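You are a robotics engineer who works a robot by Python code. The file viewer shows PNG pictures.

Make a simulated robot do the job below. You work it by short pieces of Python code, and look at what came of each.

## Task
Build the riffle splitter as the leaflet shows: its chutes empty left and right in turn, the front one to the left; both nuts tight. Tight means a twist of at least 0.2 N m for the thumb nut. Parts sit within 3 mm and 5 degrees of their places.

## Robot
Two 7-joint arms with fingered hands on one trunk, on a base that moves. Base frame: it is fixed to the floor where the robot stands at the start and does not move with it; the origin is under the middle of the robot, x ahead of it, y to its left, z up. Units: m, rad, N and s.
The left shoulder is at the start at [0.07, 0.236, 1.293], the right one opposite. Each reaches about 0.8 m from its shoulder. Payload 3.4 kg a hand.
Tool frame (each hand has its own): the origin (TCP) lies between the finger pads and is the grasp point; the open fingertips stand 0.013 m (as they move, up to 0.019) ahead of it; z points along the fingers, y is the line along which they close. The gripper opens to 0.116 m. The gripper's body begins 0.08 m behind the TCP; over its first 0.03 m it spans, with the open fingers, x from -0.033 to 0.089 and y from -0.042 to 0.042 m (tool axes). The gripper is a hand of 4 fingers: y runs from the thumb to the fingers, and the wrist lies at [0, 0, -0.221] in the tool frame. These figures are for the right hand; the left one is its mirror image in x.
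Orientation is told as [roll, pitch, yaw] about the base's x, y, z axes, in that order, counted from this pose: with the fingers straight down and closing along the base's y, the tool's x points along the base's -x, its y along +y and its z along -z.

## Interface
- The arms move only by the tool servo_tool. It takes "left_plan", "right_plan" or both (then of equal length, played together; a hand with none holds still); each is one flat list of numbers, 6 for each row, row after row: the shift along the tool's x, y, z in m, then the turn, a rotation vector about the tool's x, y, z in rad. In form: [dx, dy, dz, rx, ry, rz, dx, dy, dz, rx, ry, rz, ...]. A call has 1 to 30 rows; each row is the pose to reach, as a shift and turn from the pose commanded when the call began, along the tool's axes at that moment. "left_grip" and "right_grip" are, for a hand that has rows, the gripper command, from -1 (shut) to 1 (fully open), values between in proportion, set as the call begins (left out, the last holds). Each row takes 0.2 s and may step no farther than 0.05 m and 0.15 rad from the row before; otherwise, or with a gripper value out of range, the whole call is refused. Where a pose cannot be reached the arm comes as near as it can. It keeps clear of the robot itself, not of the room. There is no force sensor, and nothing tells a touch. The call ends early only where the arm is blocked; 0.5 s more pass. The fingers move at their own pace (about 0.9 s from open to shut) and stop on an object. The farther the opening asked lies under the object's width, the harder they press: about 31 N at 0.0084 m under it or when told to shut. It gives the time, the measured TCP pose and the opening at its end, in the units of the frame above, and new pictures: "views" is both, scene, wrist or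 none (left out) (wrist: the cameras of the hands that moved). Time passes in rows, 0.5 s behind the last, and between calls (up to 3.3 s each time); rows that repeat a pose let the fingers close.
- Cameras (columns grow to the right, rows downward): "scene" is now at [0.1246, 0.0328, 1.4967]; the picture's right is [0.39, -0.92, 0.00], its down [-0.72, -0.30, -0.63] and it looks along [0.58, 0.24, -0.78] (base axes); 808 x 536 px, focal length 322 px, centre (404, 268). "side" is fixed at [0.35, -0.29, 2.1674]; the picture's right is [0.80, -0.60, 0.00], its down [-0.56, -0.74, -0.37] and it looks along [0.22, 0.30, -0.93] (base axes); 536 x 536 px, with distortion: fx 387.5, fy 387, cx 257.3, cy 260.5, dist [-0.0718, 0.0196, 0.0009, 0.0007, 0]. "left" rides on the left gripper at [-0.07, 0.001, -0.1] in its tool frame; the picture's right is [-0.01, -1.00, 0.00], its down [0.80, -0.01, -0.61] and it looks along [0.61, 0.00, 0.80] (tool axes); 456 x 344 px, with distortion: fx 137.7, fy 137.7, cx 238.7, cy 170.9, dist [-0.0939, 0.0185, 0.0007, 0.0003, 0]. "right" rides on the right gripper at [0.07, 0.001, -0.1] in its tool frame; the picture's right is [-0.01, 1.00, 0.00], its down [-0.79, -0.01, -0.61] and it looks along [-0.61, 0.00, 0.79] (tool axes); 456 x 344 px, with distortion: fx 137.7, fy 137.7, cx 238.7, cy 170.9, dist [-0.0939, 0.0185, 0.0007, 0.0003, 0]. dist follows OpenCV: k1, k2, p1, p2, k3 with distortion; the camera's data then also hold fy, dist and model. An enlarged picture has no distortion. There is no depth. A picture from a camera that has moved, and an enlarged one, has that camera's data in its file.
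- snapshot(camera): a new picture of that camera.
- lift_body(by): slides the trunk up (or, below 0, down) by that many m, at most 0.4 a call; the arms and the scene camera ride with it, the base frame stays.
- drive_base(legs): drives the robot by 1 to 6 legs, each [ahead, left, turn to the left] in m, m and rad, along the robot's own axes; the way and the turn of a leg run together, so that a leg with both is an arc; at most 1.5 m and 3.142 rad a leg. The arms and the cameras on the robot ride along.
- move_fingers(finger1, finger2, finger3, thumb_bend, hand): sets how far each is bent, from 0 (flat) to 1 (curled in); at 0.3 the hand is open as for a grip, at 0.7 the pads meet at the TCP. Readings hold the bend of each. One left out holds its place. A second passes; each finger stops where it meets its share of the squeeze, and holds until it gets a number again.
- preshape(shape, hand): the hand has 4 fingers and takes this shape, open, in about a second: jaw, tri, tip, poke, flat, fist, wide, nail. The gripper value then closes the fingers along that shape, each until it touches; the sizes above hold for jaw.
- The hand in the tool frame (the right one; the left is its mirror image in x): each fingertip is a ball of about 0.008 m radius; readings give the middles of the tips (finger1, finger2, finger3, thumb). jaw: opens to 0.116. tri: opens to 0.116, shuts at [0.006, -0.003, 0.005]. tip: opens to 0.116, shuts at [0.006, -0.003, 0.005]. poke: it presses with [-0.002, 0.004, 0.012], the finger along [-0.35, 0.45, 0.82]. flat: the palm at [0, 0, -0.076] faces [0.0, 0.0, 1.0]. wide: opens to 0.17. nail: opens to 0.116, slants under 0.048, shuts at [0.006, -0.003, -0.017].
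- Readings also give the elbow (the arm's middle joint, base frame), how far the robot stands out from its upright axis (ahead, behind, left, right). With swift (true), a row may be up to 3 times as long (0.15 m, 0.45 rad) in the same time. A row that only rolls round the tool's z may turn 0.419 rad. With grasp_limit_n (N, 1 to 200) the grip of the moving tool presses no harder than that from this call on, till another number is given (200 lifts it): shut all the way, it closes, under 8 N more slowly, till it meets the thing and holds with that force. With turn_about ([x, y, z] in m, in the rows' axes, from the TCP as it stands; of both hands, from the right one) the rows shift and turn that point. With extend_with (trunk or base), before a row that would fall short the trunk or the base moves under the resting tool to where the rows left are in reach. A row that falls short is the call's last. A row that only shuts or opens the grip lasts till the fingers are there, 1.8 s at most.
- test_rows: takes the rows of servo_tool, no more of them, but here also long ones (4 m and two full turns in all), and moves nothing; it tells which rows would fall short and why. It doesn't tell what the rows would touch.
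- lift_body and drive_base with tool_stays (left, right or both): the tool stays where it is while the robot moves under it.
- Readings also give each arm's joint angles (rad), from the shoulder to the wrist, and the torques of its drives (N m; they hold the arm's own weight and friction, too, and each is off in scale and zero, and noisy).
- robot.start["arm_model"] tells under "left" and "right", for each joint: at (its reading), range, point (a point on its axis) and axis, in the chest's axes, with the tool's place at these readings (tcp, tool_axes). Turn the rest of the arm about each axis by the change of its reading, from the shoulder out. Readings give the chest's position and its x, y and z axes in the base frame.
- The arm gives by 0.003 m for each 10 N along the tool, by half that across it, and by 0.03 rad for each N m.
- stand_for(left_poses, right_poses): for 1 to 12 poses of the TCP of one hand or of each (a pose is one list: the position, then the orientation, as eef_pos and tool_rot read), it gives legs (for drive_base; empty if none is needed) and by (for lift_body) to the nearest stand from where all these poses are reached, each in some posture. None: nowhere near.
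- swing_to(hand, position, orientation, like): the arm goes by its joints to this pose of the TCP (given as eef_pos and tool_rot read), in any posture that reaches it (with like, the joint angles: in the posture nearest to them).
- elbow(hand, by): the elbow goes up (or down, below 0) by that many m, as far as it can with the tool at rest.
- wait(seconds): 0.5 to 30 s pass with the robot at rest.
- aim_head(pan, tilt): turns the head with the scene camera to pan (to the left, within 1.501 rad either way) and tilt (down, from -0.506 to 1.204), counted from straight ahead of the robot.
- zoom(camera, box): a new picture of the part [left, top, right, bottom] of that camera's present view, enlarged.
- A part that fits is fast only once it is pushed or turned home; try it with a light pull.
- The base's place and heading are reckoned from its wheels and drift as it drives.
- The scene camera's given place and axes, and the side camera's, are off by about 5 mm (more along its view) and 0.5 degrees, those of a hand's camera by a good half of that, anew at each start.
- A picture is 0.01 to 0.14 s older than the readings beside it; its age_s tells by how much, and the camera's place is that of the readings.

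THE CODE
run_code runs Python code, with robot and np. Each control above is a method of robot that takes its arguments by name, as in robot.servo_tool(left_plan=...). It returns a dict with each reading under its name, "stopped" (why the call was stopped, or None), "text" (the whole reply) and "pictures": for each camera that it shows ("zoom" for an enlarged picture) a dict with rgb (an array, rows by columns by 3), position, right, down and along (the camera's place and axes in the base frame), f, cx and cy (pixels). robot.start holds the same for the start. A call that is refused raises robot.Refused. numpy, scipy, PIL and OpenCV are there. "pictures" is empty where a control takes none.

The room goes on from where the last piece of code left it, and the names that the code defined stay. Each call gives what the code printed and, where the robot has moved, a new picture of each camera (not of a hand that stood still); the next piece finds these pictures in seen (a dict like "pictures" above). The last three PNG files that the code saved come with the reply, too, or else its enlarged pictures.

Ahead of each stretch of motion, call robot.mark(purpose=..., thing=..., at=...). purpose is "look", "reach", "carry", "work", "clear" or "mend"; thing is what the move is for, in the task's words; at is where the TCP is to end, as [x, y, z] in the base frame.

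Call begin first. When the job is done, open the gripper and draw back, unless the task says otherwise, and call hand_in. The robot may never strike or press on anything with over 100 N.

Request:
begin()

```text
The code runs in /workdir/runs/start0.
time: 0.0
left_eef_pos: [0.3587, 0.4624, 1.2151]
left_tool_rot: [-0.001, 0.001, 0.0]
left_opening: 0.1162
left_shape: jaw
left_bend: [0.3, 0.3, 0.3, 0.3]
left_fingertips: [[-0.0188, 0.0658, 0.0042], [0.0189, 0.0657, 0.0045], [0.0192, -0.0662, 0.005], [-0.0194, -0.0664, 0.0044]]
left_joint angles: [0.358, 2.065, -0.232, 1.861, -1.084, 1.588, -1.424]
left_joint torques: [4.64, 8.77, 4.68, -3.21, 0.11, -0.09, 0.08]
left_elbow: [0.0527, 0.4764, 1.4176]
right_eef_pos: [0.2859, 0.0059, 1.2405]
right_tool_rot: [-0.002, 0.002, -0.002]
right_opening: 0.1159
right_shape: jaw
right_bend: [0.3, 0.3, 0.3, 0.3]
right_fingertips: [[0.0189, 0.0666, 0.0047], [-0.0192, 0.0667, 0.0056], [-0.019, -0.0656, 0.0057], [0.0186, -0.0662, 0.0046]]
right_joint angles: [2.574, 0.298, -1.857, 1.995, -0.649, 1.314, 2.993]
right_joint torques: [7.64, 2.86, 3.42, -4.76, -0.02, 0.1, -0.08]
right_elbow: [0.2209, -0.2895, 1.5155]
trunk travel left (down, up): [-0.8, 0.14]
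robot x, y, heading: [0.0012, -0.0009, 0.001]
stands out: [0.454, 0.263, 0.549, 0.348]
chest position: [0.0024, 0.0013, 1.2936]
chest axes: [[1.0, 0.0, -0.0016], [0.0, 1.0, -0.0015], [0.0016, 0.0015, 1.0]]
head pan, tilt: [0.4, 0.888]
at 0 s; pictures: scene, right, left, side
```

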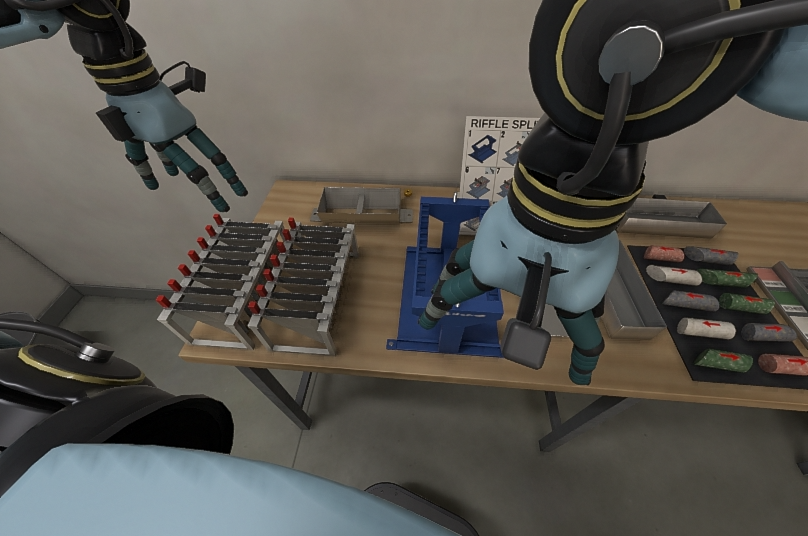

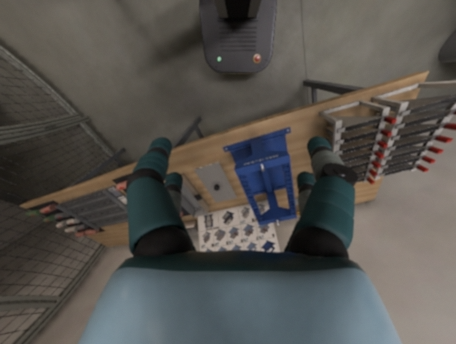

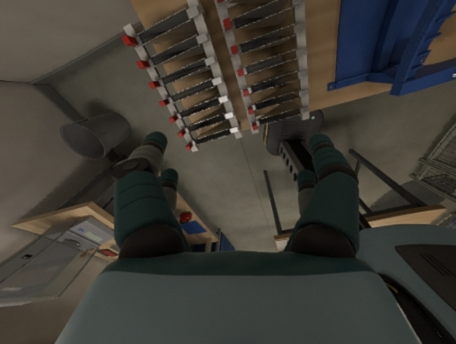

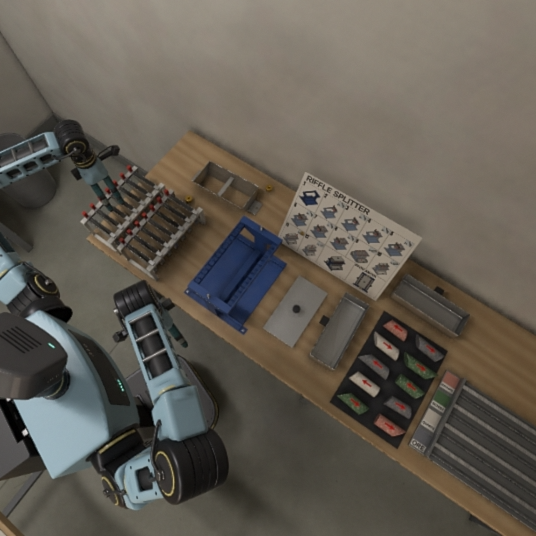

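```python
from PIL import Image
import os
print(robot.start.keys())
print(robot.start["arm_model"])
r=robot.zoom(camera="side", box=[275,165,425,305])
print(r["text"])
z=r["pictures"]["zoom"]; print({k:v for k,v in z.items() if k!='rgb'}, z['rgb'].shape)
```

```text
dict_keys(['stopped', 'text', 'time', 'left_eef_pos', 'left_tool_rot', 'left_opening', 'left_shape', 'left_bend', 'left_fingertips', 'left_joint angles', 'left_joint torques', 'left_elbow', 'right_eef_pos', 'right_tool_rot', 'right_opening', 'right_shape', 'right_bend', 'right_fingertips', 'right_joint angles', 'right_joint torques', 'right_elbow', 'trunk travel left (down, up)', 'robot x, y, heading', 'stands out', 'chest position', 'chest axes', 'head pan, tilt', 'pictures', 'arm_model'])
{'left': {'at': [0.35727, 2.06403, -0.23283, 1.86035, -1.08437, 1.58738, -1.42349], 'range': [[-1.15192, 2.96706], [-0.40143, 2.56563], [-2.56563, 2.56563], [0.03491, 2.51327], [-2.86234, 2.86234], [-2.00713, 2.00713], [-3.00197, 3.00197]], 'point': [[0.0679, 0.1673, 0.0005], [0.0679, 0.2342, 0.0006], [0.0543, 0.3064, 0.037], [0.0506, 0.478, 0.1265], [0.1501, 0.4888, 0.1417], [0.3542, 0.4585, 0.1455], [0.3543, 0.4586, 0.0905]], 'axis': [[0.0, -1.0, -0.0015], [0.9363, -0.0005, 0.3513], [0.1663, -0.8802, -0.4446], [0.085, 0.462, -0.8828], [-0.989, 0.1468, -0.0184], [0.1468, 0.9892, 0.0022], [-0.0021, -0.0019, 1.0]], 'slides': [False, False, False, False, False, False, False], 'tcp': [0.3547, 0.4589, -0.0759], 'tool_axes': [[-1.0, 0.0001, -0.0021], [0.0001, 1.0, 0.0019], [0.0021, 0.0019, -1.0]]}, 'right': {'at': [2.57454, 0.29775, -1.85633, 1.99404, -0.64979, 1.31458, 2.99289], 'range': [[-1.15192, 2.96706], [-0.40143, 2.56563], [-2.56563, 2.56563], [0.03491, 2.51327], [-2.86234, 2.86234], [-2.00713, 2.00713], [-3.00197, 3.00197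]], 'point': [[0.0679, -0.1711, -0.0001], [0.0679, -0.238, -0.0002], [0.1099, -0.2622, 0.066], [0.2191, -0.2923, 0.223], [0.2511, -0.1962, 0.2208], [0.2808, 0.0013, 0.169], [0.2809, 0.0014, 0.114]], 'axis': [[0.0, -1.0, -0.0015], [0.8444, 0.0008, -0.5358], [0.5122, -0.2946, 0.8068], [-0.7659, 0.2684, 0.5842], [0.1439, 0.9572, -0.251], [-0.989, 0.1482, -0.0018], [0.0022, 0.0021, -1.0]], 'slides': [False, False, False, False, False, False, False], 'tcp': [0.2812, 0.0018, -0.0525], 'tool_axes': [[-1.0, 0.0001, -0.0022], [0.0001, 1.0, 0.0021], [0.0022, 0.0021, -1.0]]}}
3.51 times; it has an f, cx and cy of its own
{'position': array([ 0.35  , -0.29  ,  2.1674]), 'right': array([ 0.8004, -0.5994,  0.    ]), 'down': array([-0.5568, -0.7436, -0.3701]), 'along': array([ 0.2219,  0.2963, -0.929 ]), 'f': 1359.5, 'cx': -62.3, 'cy': 359.5, 'age_s': 0.038} (536, 536, 3)
at 0 s; pictures: 002_zoom.png
```

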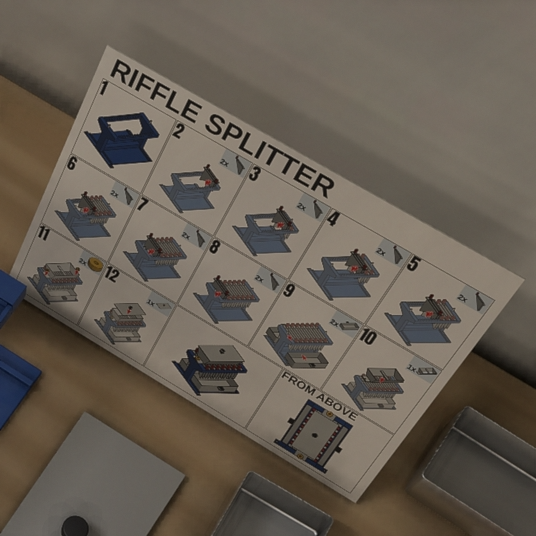

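```python
import cv2
def Z(cam,box):
    return robot.zoom(camera=cam, box=[float(b) for b in box])["pictures"]["zoom"]
def ray(p,u,v):
    if 'dist' in p and p.get('dist') is not None:
        K=np.array([[p['f'],0,p['cx']],[0,p.get('fy',p['f']),p['cy']],[0,0,1]])
        x,y=cv2.undistortPointsIter(np.array([[[u,v]]],float),K,np.array(p['dist'],float),None,None,(3,100,1e-9))[0,0]
    else:
        x=(u-p['cx'])/p['f']; y=(v-p['cy'])/p['f']
    d=np.array(p['along'])+x*np.array(p['right'])+y*np.array(p['down'])
    return np.array(p['position'],float), d/np.linalg.norm(d)
def onz(p,u,v,z):
    o,d=ray(p,u,v); return o+d*(z-o[2])/d[2]
def proj(p,P):
    P=np.atleast_2d(np.array(P,float))-np.array(p['position'])
    R=np.array([p['right'],p['down'],p['along']],float)
    C=P@R.T
    x=C[:,0]/C[:,2]; y=C[:,1]/C[:,2]
    if p.get('dist') is not None:
        k1,k2,p1,p2,k3=p['dist']; r2=x*x+y*y; rad=1+k1*r2+k2*r2**2+k3*r2**3
        x,y=x*rad+2*p1*x*y+p2*(r2+2*x*x), y*rad+p1*(r2+2*y*y)+2*p2*x*y
    return np.stack([x*p['f']+p['cx'], y*p.get('fy',p['f'])+p['cy']],1)
def tri(obs):
    A=np.zeros((3,3));b=np.zeros(3);rs=[]
    for p,u,v in obs:
        o,d=ray(p,u,v);M=np.eye(3)-np.outer(d,d);A+=M;b+=M@o;rs.append((o,M))
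    X=np.linalg.solve(A,b)
    return X,[round(float(np.linalg.norm(M@(X-o))),4) for o,M in rs]
def save(img,name,scale=1):
    im=Image.fromarray(np.asarray(img).astype(np.uint8))
    if scale!=1: im=im.resize((int(im.width*scale),int(im.height*scale)),Image.LANCZOS)
    im.save(name)
z0=z
corn=[(108,45),(523,281),(357,502),(-8,292)]
W,H=1800,1200
Hm=cv2.getPerspectiveTransform(np.float32([(0,0),(W,0),(W,H),(0,H)]),np.float32(corn))
acc=np.zeros((H,W,3));wt=np.zeros((H,W))
gx,gy=np.meshgrid(np.arange(W),np.arange(H))
pp=cv2.perspectiveTransform(np.stack([gx,gy],-1).astype(np.float32),Hm)
for bx in (270,305,340):
  for by in (168,215):
    zz=Z("side",[bx,by,bx+88,by+88])
    u=(pp[...,0]-z0['cx'])/z0['f']*zz['f']+zz['cx']; v=(pp[...,1]-z0['cy'])/z0['f']*zz['f']+zz['cy']
    im=cv2.remap(zz['rgb'],u.astype(np.float32),v.astype(np.float32),cv2.INTER_CUBIC)
    m=((u>2)&(u<533)&(v>2)&(v<533)).astype(float)
    acc+=im*m[...,None];wt+=m
leaf=acc/np.maximum(wt,1)[...,None]
leaf=np.clip(leaf*1.6,0,255)
save(leaf,"leaf.png")
```

```text
at 0 s; pictures: leaf.png
```

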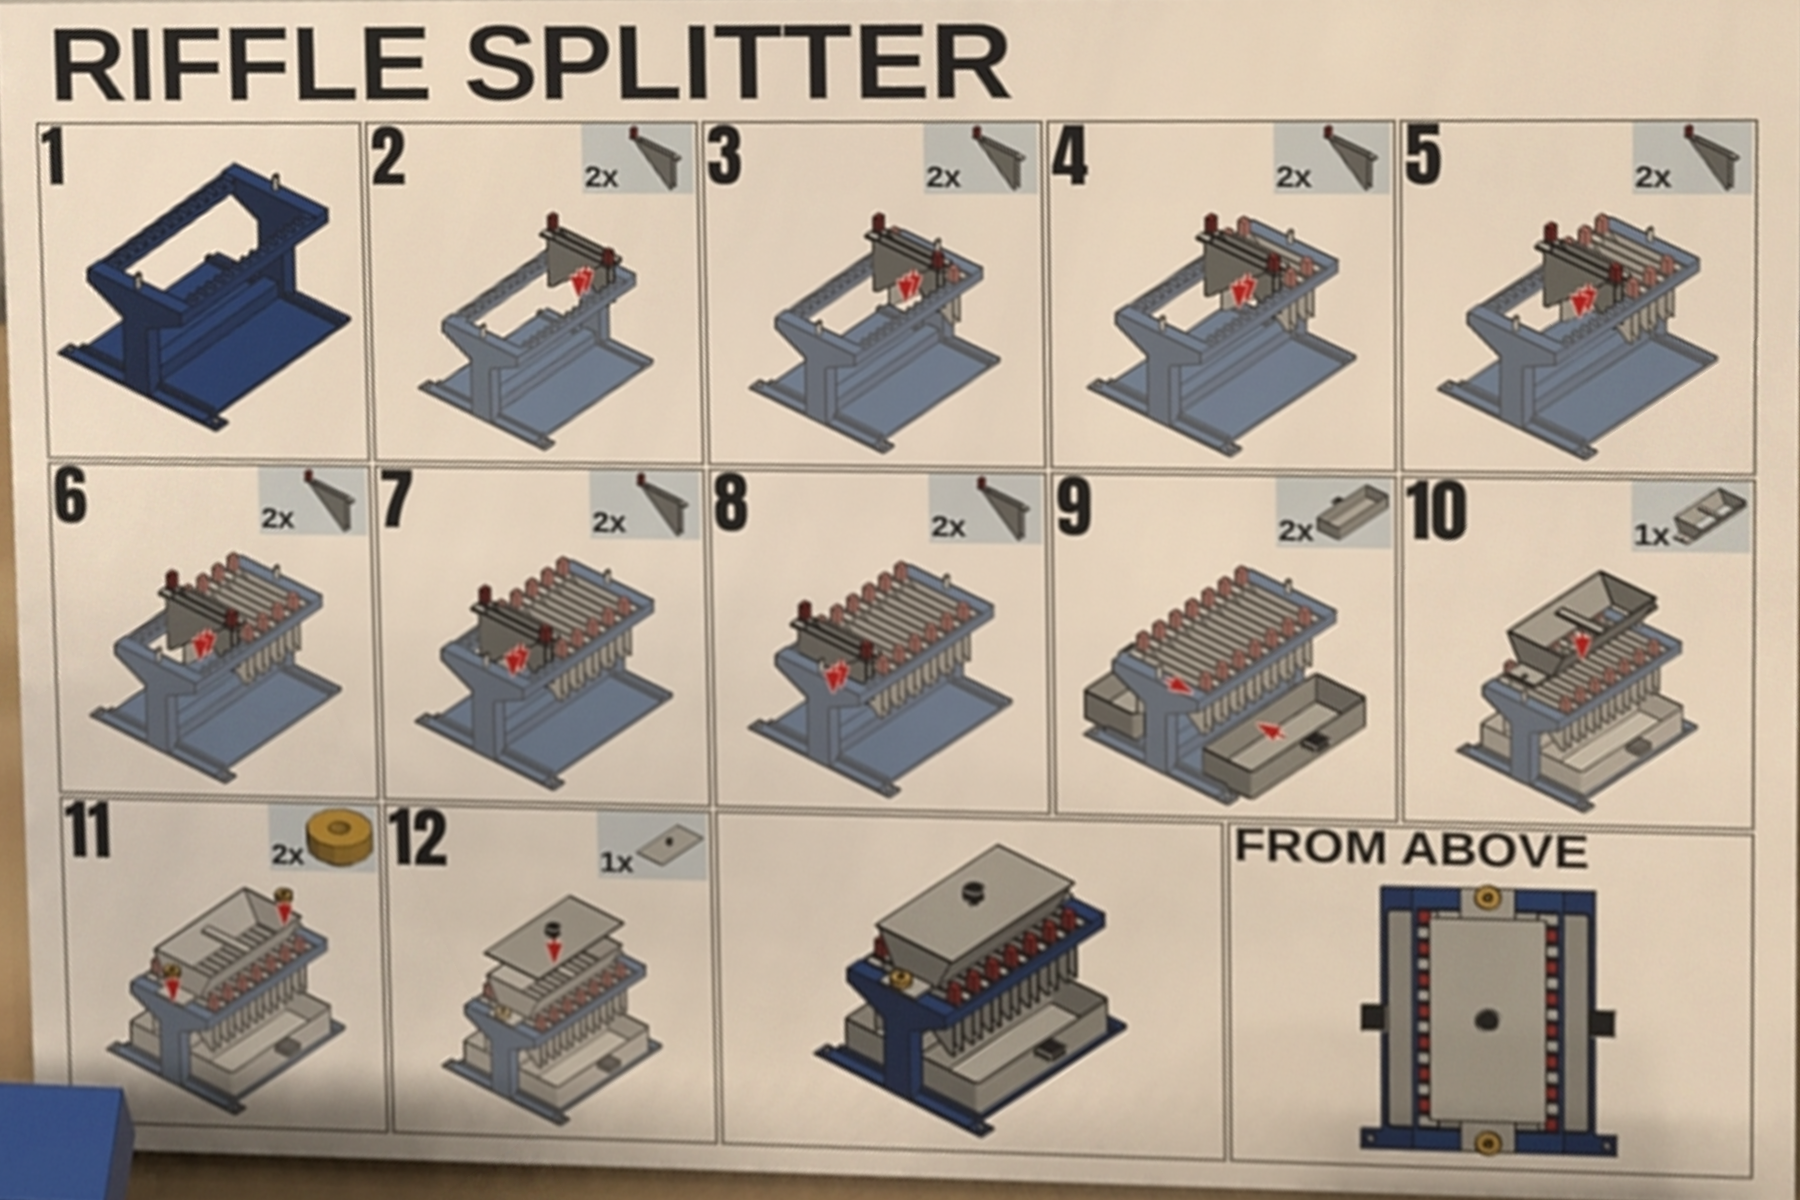

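```python
zf=Z("side",[180,210,305,335]); save(np.clip(zf['rgb']*1.6,0,255),"a.png",2)
zr=Z("side",[75,155,210,290]); save(np.clip(zr['rgb']*1.4,0,255),"b.png",2)
zh=Z("side",[180,145,280,245]); save(np.clip(zh['rgb']*1.4,0,255),"c.png",2)
```

```text
at 0 s; pictures: a.png, b.png, c.png
```

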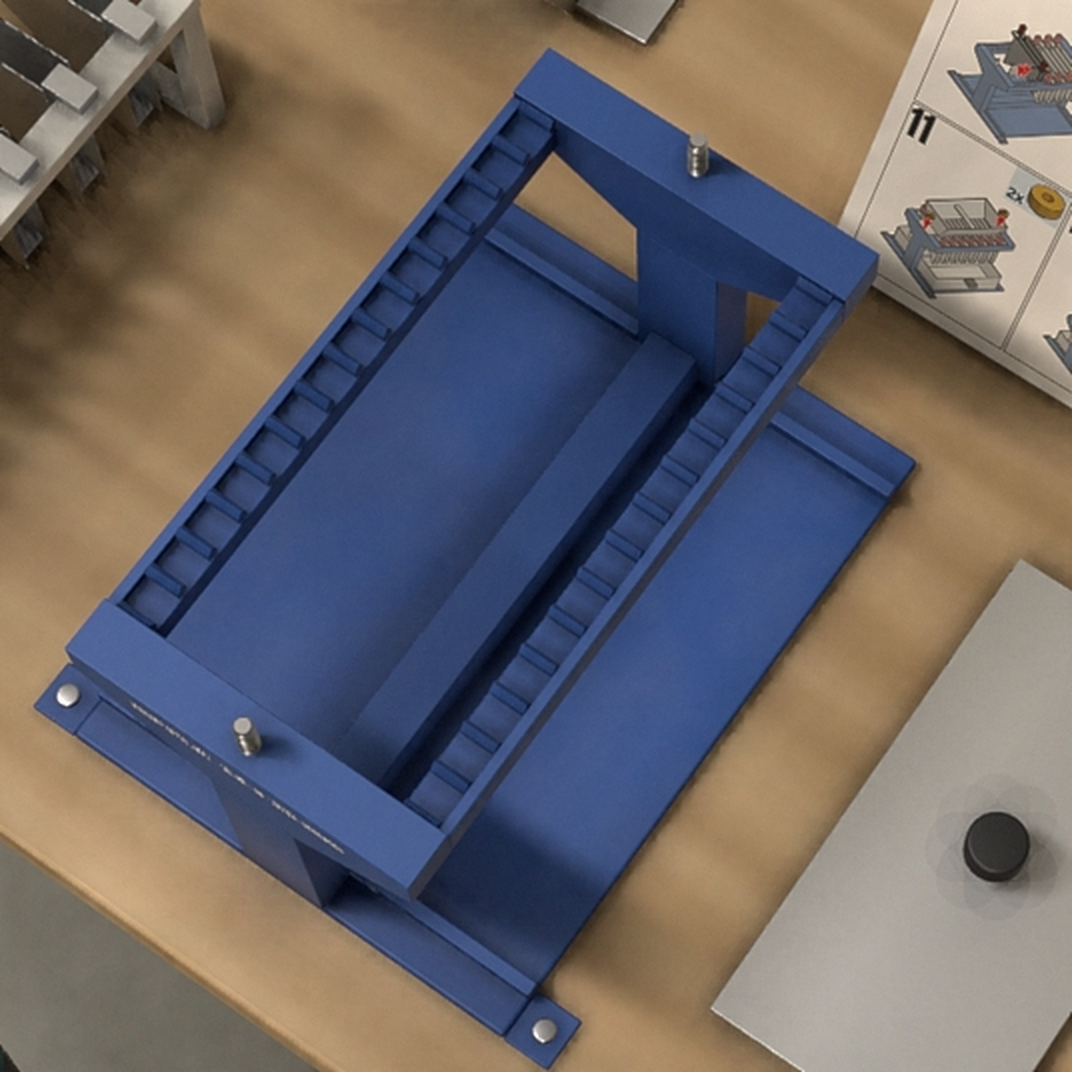

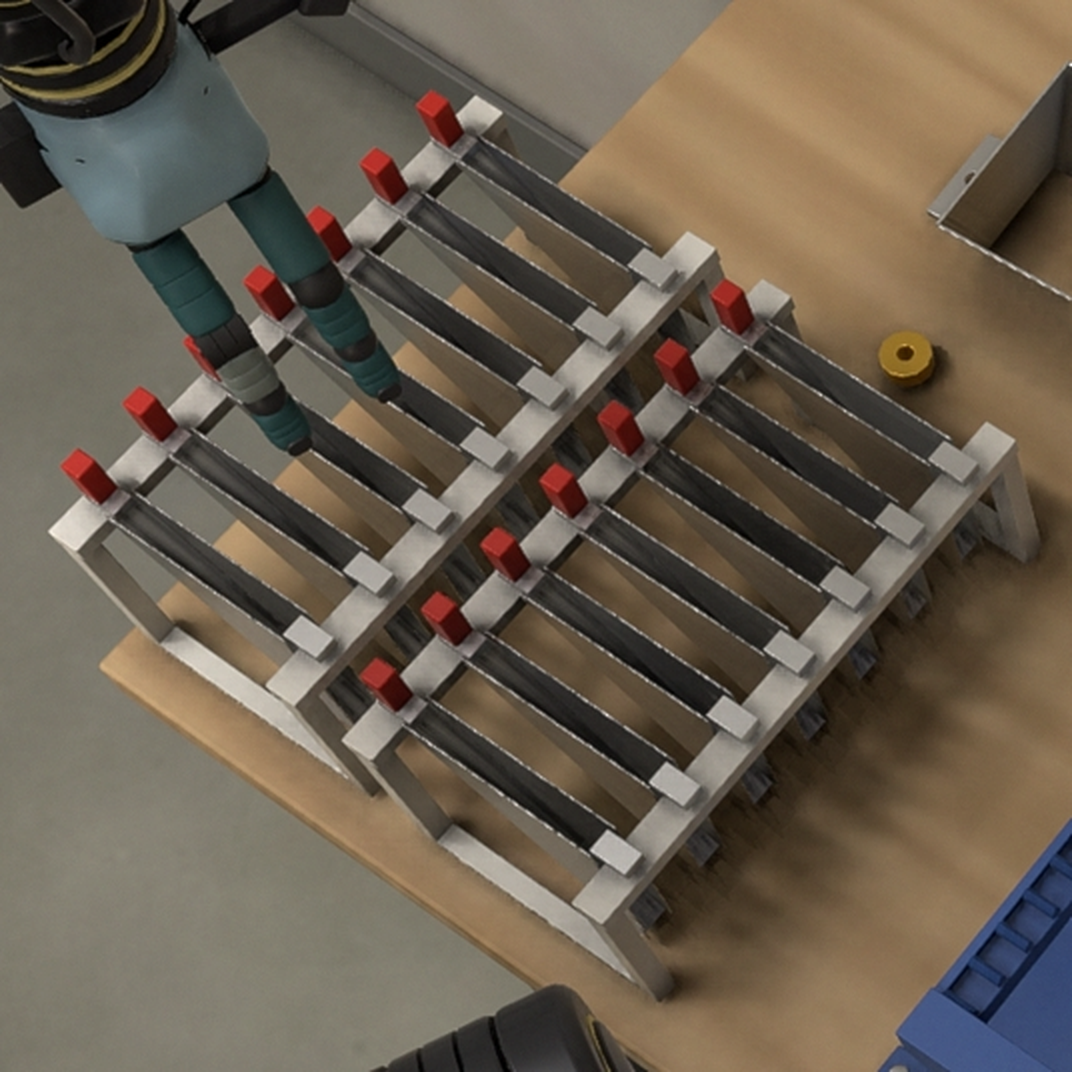

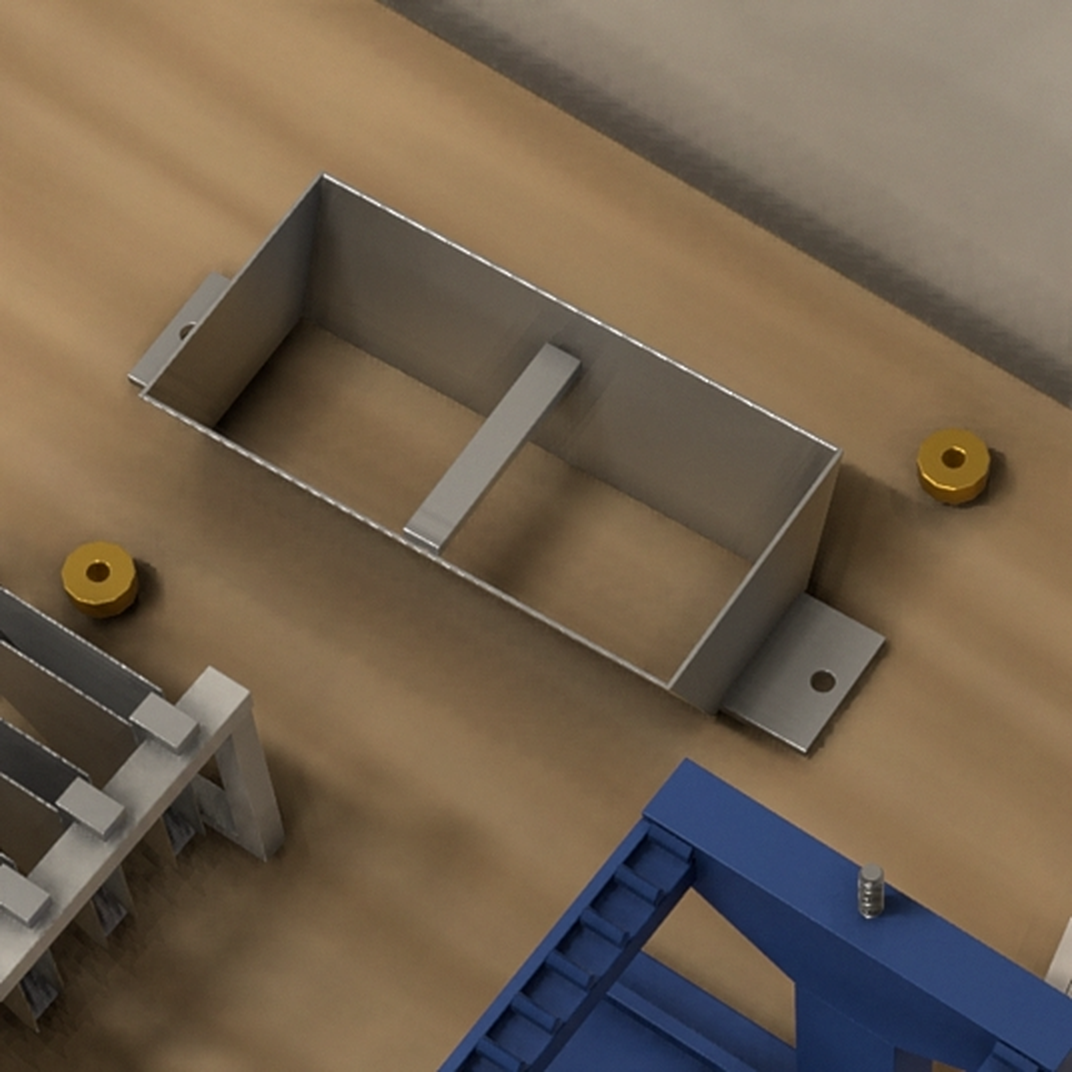

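```python
sf=Z("scene",[370,185,630,365]); save(np.clip(sf['rgb']*1.5,0,255),"a.png",2)
sr=Z("scene",[145,205,375,365]); save(np.clip(sr['rgb']*1.3,0,255),"b.png",2)
sh=Z("scene",[295,165,435,265]); save(np.clip(sh['rgb']*1.3,0,255),"c.png",2)
print(sf['rgb'].shape, sr['rgb'].shape, sh['rgb'].shape)
```

```text
(536, 808, 3) (536, 808, 3) (536, 808, 3)
at 0 s; pictures: a.png, b.png, c.png
```

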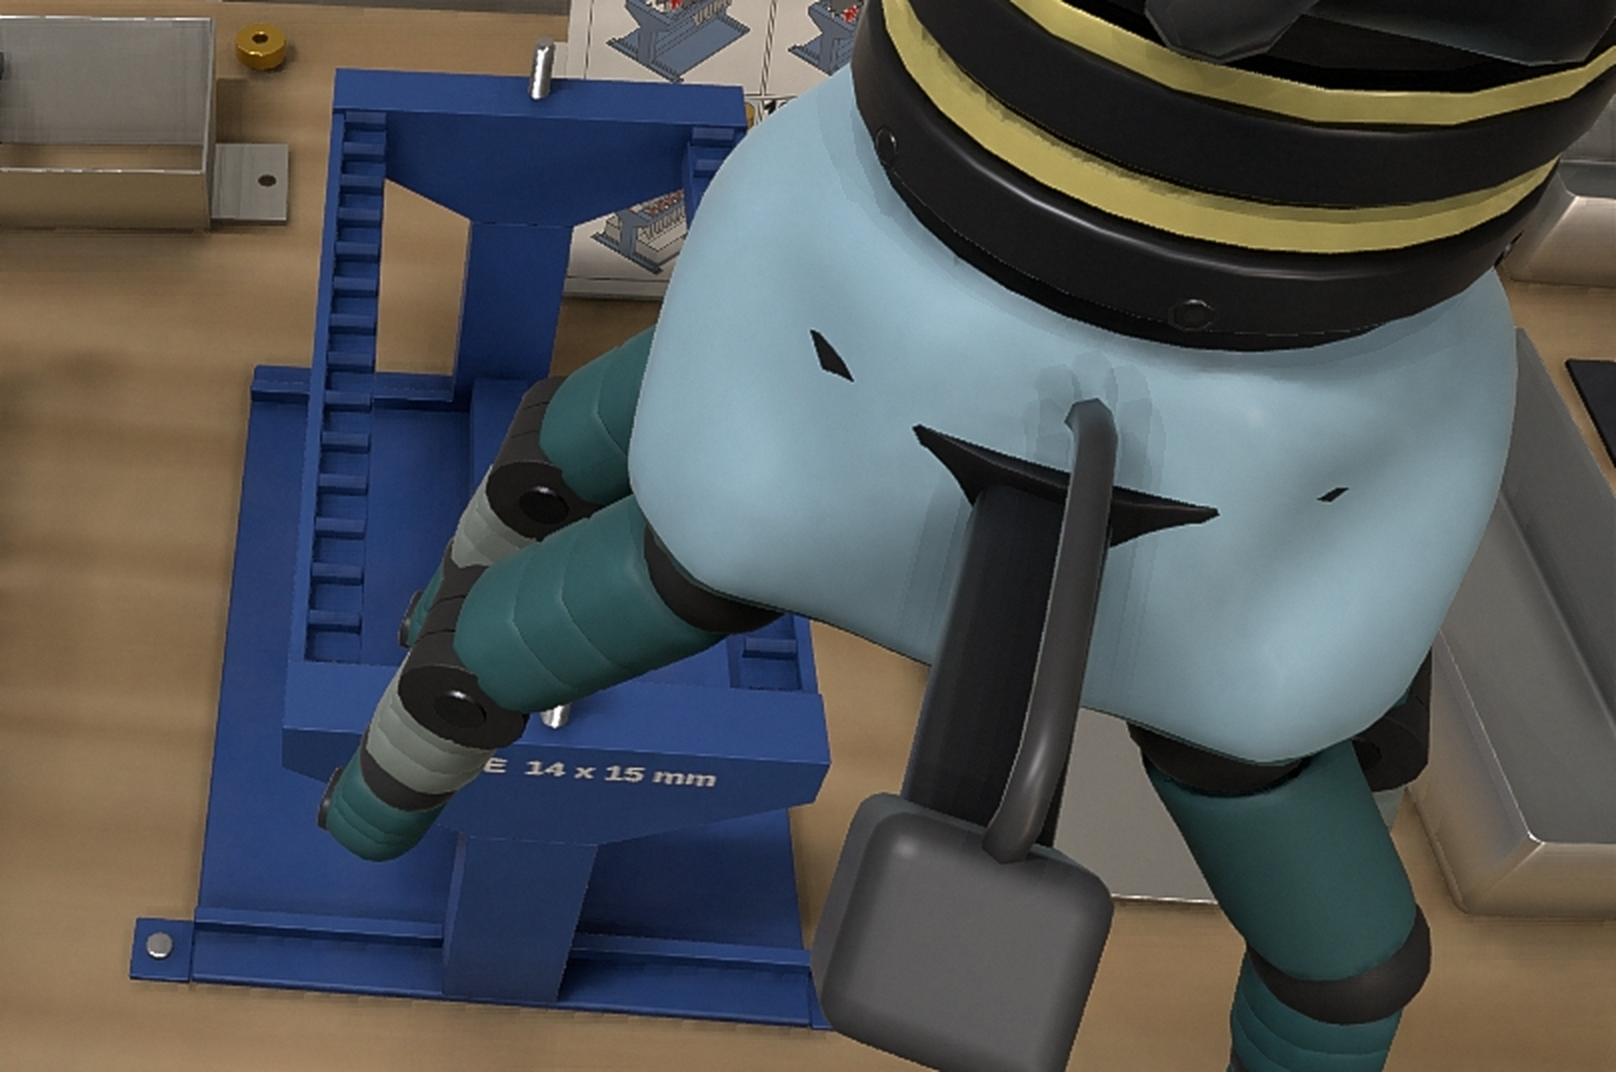

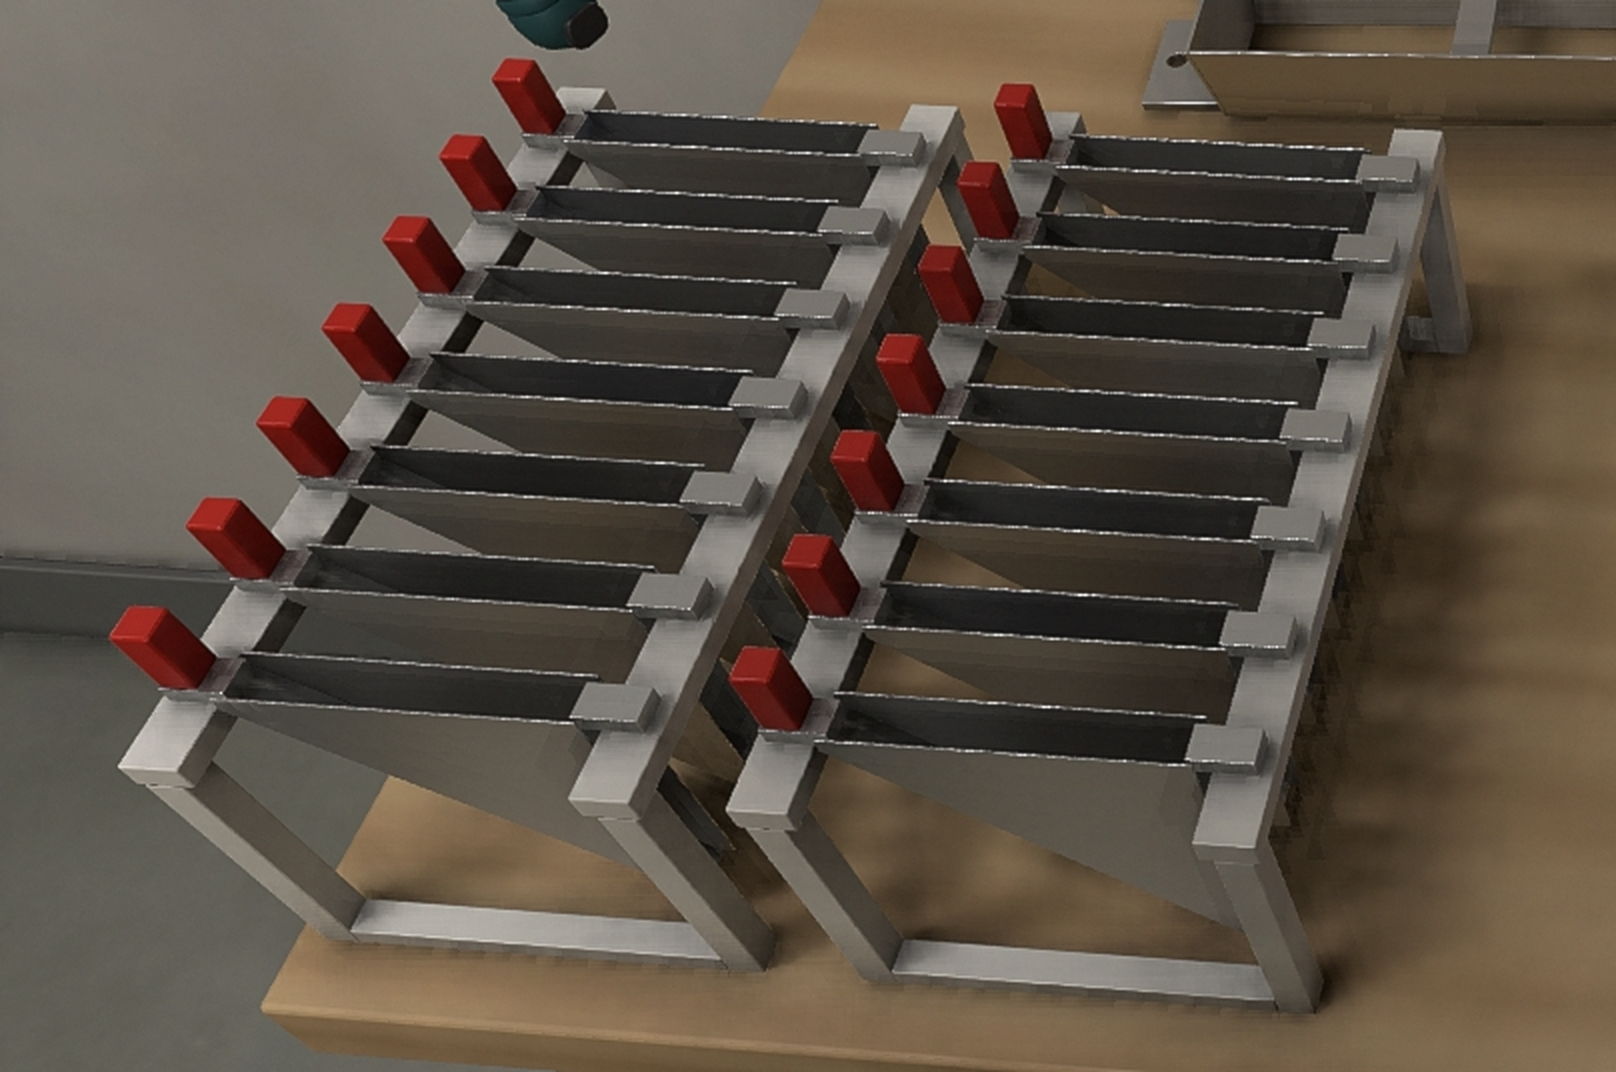

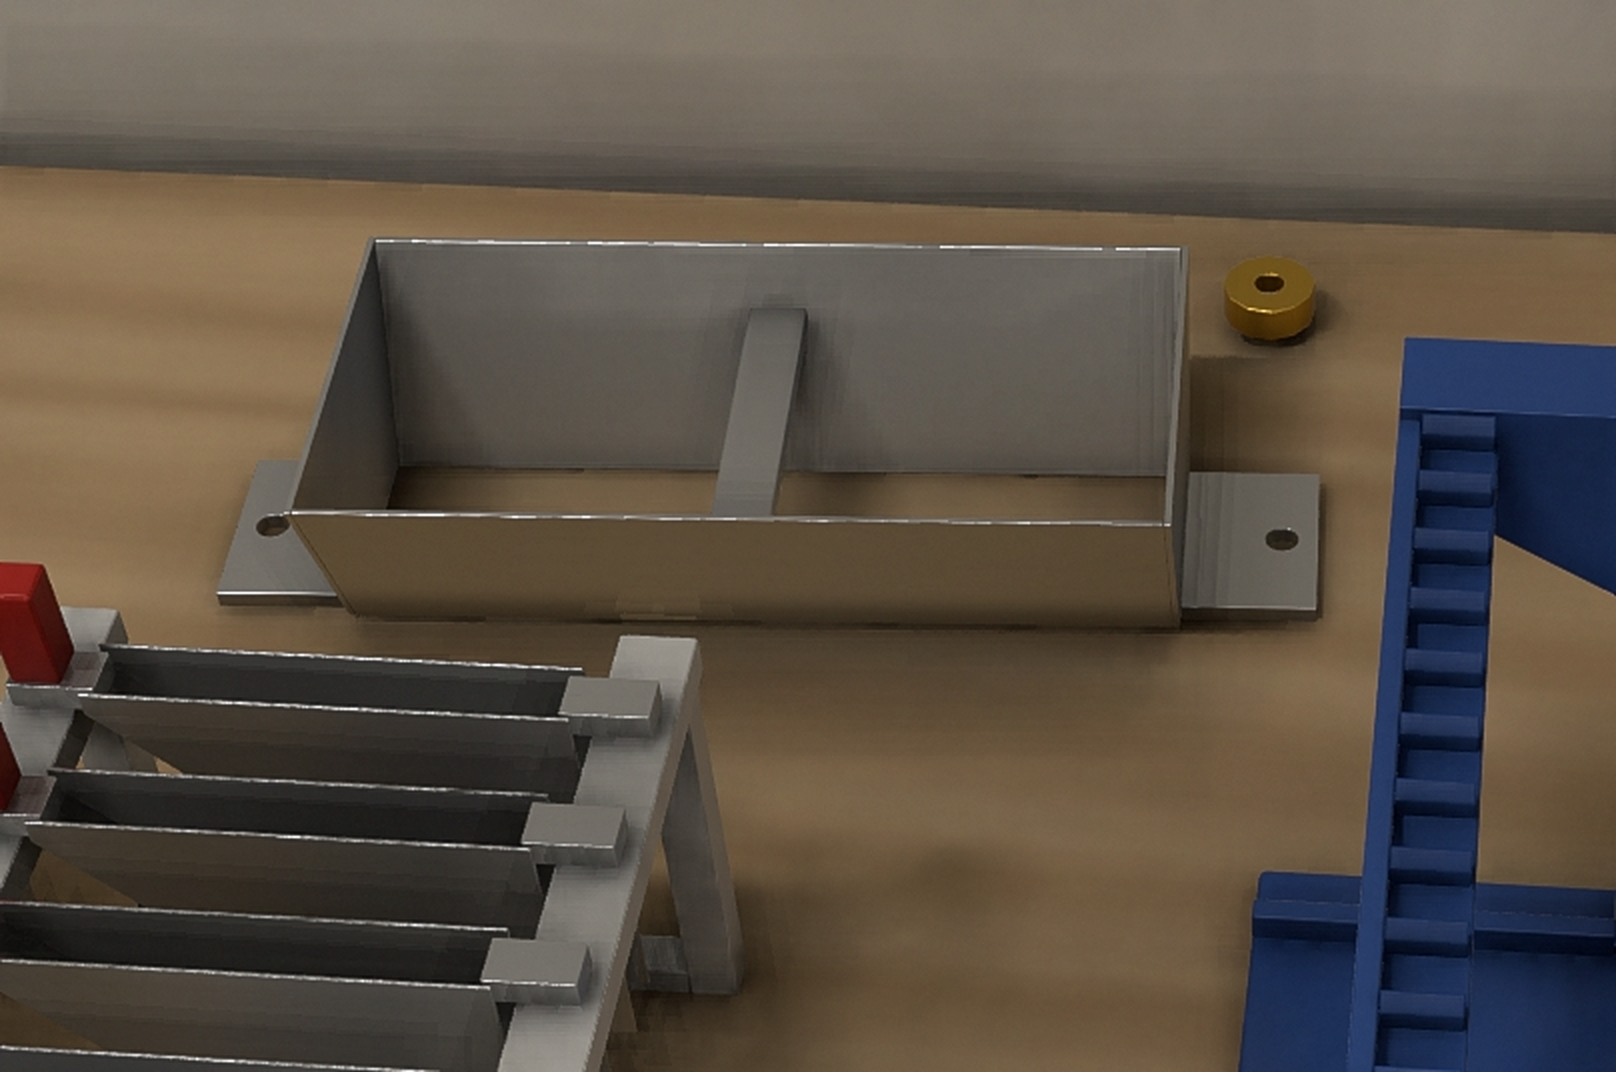

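```python
np.set_printoptions(precision=4,suppress=True,linewidth=150)
def T2(pa,a,pb,b,s=2):
    f=lambda q:((q[0]+.5)/s-.5,(q[1]+.5)/s-.5)
    return tri([(pa,*f(a)),(pb,*f(b))])
pts={}
for n,a,b in [("bstud",(698,140),(545,42)),("BL",(549,48),(337,70)),("BR",(878,259),(743,88)),("FL",(67,651),(283,729)),("FR",(412,879),(829,763)),("bolt",(68,693),(159,944)),("baseFL",(35,707),(131,975))]:
    X,e=T2(zf,a,sf,b);pts[n]=X;print(n,X,e)
tabsA=[((432,102),(516,69)),((377,159),(462,145)),((320,218),(406,227)),((261,277),(346,314)),(None,None),((142,400),(212,511)),((79,463),(138,621))]
tabsB=[((727,292),(1015,94)),((671,351),(980,173)),((615,413),(941,257)),((558,476),(900,346)),((499,541),(856,443)),((439,605),(809,549)),((377,672),(757,661))]
for nm,tt in (("A",tabsA),("B",tabsB)):
  for i,(a,b) in enumerate(tt):
    if a is None: continue
    X,e=T2(zr,a,sr,b);pts[nm+str(i)]=X;print(nm,i,X,e)
for n,a,b in [("earB6",(617,850),(1226,742)),("earB0",(954,460),(1390,168)),("earA6",(309,635),(614,700)),("tablecorner",(101,665),(262,1008)),("rackBfoot",(662,1000),(1316,1010)),("rackBtop",(603,907),(1255,848))]:
    X,e=T2(zr,a,sr,b);pts[n]=X;print(n,X,e)
for n,a,b in [("nut2",(954,457),(1269,283)),("holeR",(823,681),(1281,539)),("holeL",(188,331),(272,525)),("hBL",(323,175),(372,239)),("hBR",(840,450),(1186,248)),("hFR",(669,687),(1169,524)),("hFL",(141,394),(290,512))]:
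    X,e=T2(zh,a,sh,b);pts[n]=X;print(n,X,e)
```

```text
bstud [0.6976 0.152  1.053 ] [0.0009, 0.0009]
BL [0.6831 0.228  1.0277] [0.0016, 0.0016]
BR [0.729  0.0804 1.0305] [0.0004, 0.0004]
FL [0.3982 0.1338 1.0307] [0.0002, 0.0002]
FR [ 0.4488 -0.0107  1.0302] [0.0014, 0.0014]
bolt [0.3951 0.1779 0.8667] [0.0018, 0.0018]
baseFL [0.3812 0.1822 0.8646] [0.0013, 0.0013]
A 0 [0.4778 0.6635 0.9888] [0.004, 0.004]
A 1 [0.4413 0.6523 0.9884] [0.0033, 0.0033]
A 2 [0.4041 0.6398 0.9887] [0.0031, 0.0031]
A 3 [0.367  0.6274 0.9895] [0.0031, 0.0031]
A 5 [0.2929 0.6029 0.9895] [0.0026, 0.0026]
A 6 [0.2556 0.59   0.9906] [0.0028, 0.0028]
B 0 [0.5322 0.4898 0.9934] [0.0029, 0.0029]
B 1 [0.4957 0.4783 0.9932] [0.0032, 0.0032]
B 2 [0.4588 0.4662 0.9935] [0.0029, 0.0029]
B 3 [0.4219 0.4534 0.9947] [0.0026, 0.0026]
B 4 [0.3845 0.4402 0.9962] [0.0025, 0.0025]
B 5 [0.3479 0.4287 0.9957] [0.0028, 0.0028]
B 6 [0.3106 0.415  0.9987] [0.0027, 0.0027]
earB6 [0.3498 0.2949 0.9743] [0.002, 0.002]
earB0 [0.5709 0.3683 0.97  ] [0.0027, 0.0027]
earA6 [0.2947 0.4662 0.9697] [0.003, 0.003]
tablecorner [0.2004 0.5924 0.8436] [0.0034, 0.0034]
rackBfoot [0.3275 0.2742 0.8608] [0.0021, 0.0021]
rackBtop [0.331  0.2798 0.9597] [0.0048, 0.0048]
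nut2 [0.8829 0.3418 0.8673] [0.0028, 0.0028]
holeR [0.7906 0.2996 0.859 ] [0.0025, 0.0025]
holeL [0.691  0.5634 0.8549] [0.0044, 0.0044]
hBL [0.7542 0.5568 0.9086] [0.0029, 0.0029]
hBR [0.8337 0.3464 0.9126] [0.0028, 0.0028]
hFR [0.7282 0.3053 0.9133] [0.0025, 0.0025]
hFL [0.6484 0.5161 0.9099] [0.0037, 0.0037]
at 0 s; pictures: none, as the robot has not moved
```

```python
zp=Z("side",[255,265,380,390]); save(np.clip(zp['rgb']*1.4,0,255),"a.png",2)
zq=Z("side",[382,258,478,354]); save(np.clip(zq['rgb']*1.4,0,255),"b.png",1.5)
sl=Z("scene",[85,95,285,228]); save(np.clip(sl['rgb']*1.5,0,255),"c.png",1.5)
S0=robot.start['pictures']
print({k:(v if k!='rgb' else 0) for k,v in S0['right'].items()})
print(onz(S0['right'],238,73,0.25),onz(S0['right'],238,20,0.25),onz(S0['scene'],400,484,0.25), onz(S0['right'],205,60,0.25),onz(S0['right'],272,60,0.25))
print(tri([(S0['right'],257,58),(S0['left'],312,116)]))
```

```text
{'position': array([0.2165, 0.0064, 1.3383]), 'right': array([ 0.0092,  1.    , -0.0008]), 'down': array([ 0.7952, -0.0069,  0.6062]), 'along': array([ 0.6062, -0.0062, -0.7952]), 'f': 137.7, 'cx': 238.7, 'cy': 170.9, 'fy': 137.7, 'dist': array([-0.0939,  0.0185,  0.0007,  0.0003,  0.    ]), 'model': 'radial', 'age_s': 0.031, 'rgb': 0}
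[0.2271 0.0007 0.25  ] [-0.0413  0.0036  0.25  ] [0.2225 0.0871 0.25  ] [ 0.1488 -0.2103  0.25  ] [0.1531 0.2195 0.25  ]
(array([0.201 , 0.0768, 0.5744]), [0.0374, 0.0374])
at 0 s; pictures: a.png, b.png, c.png
```

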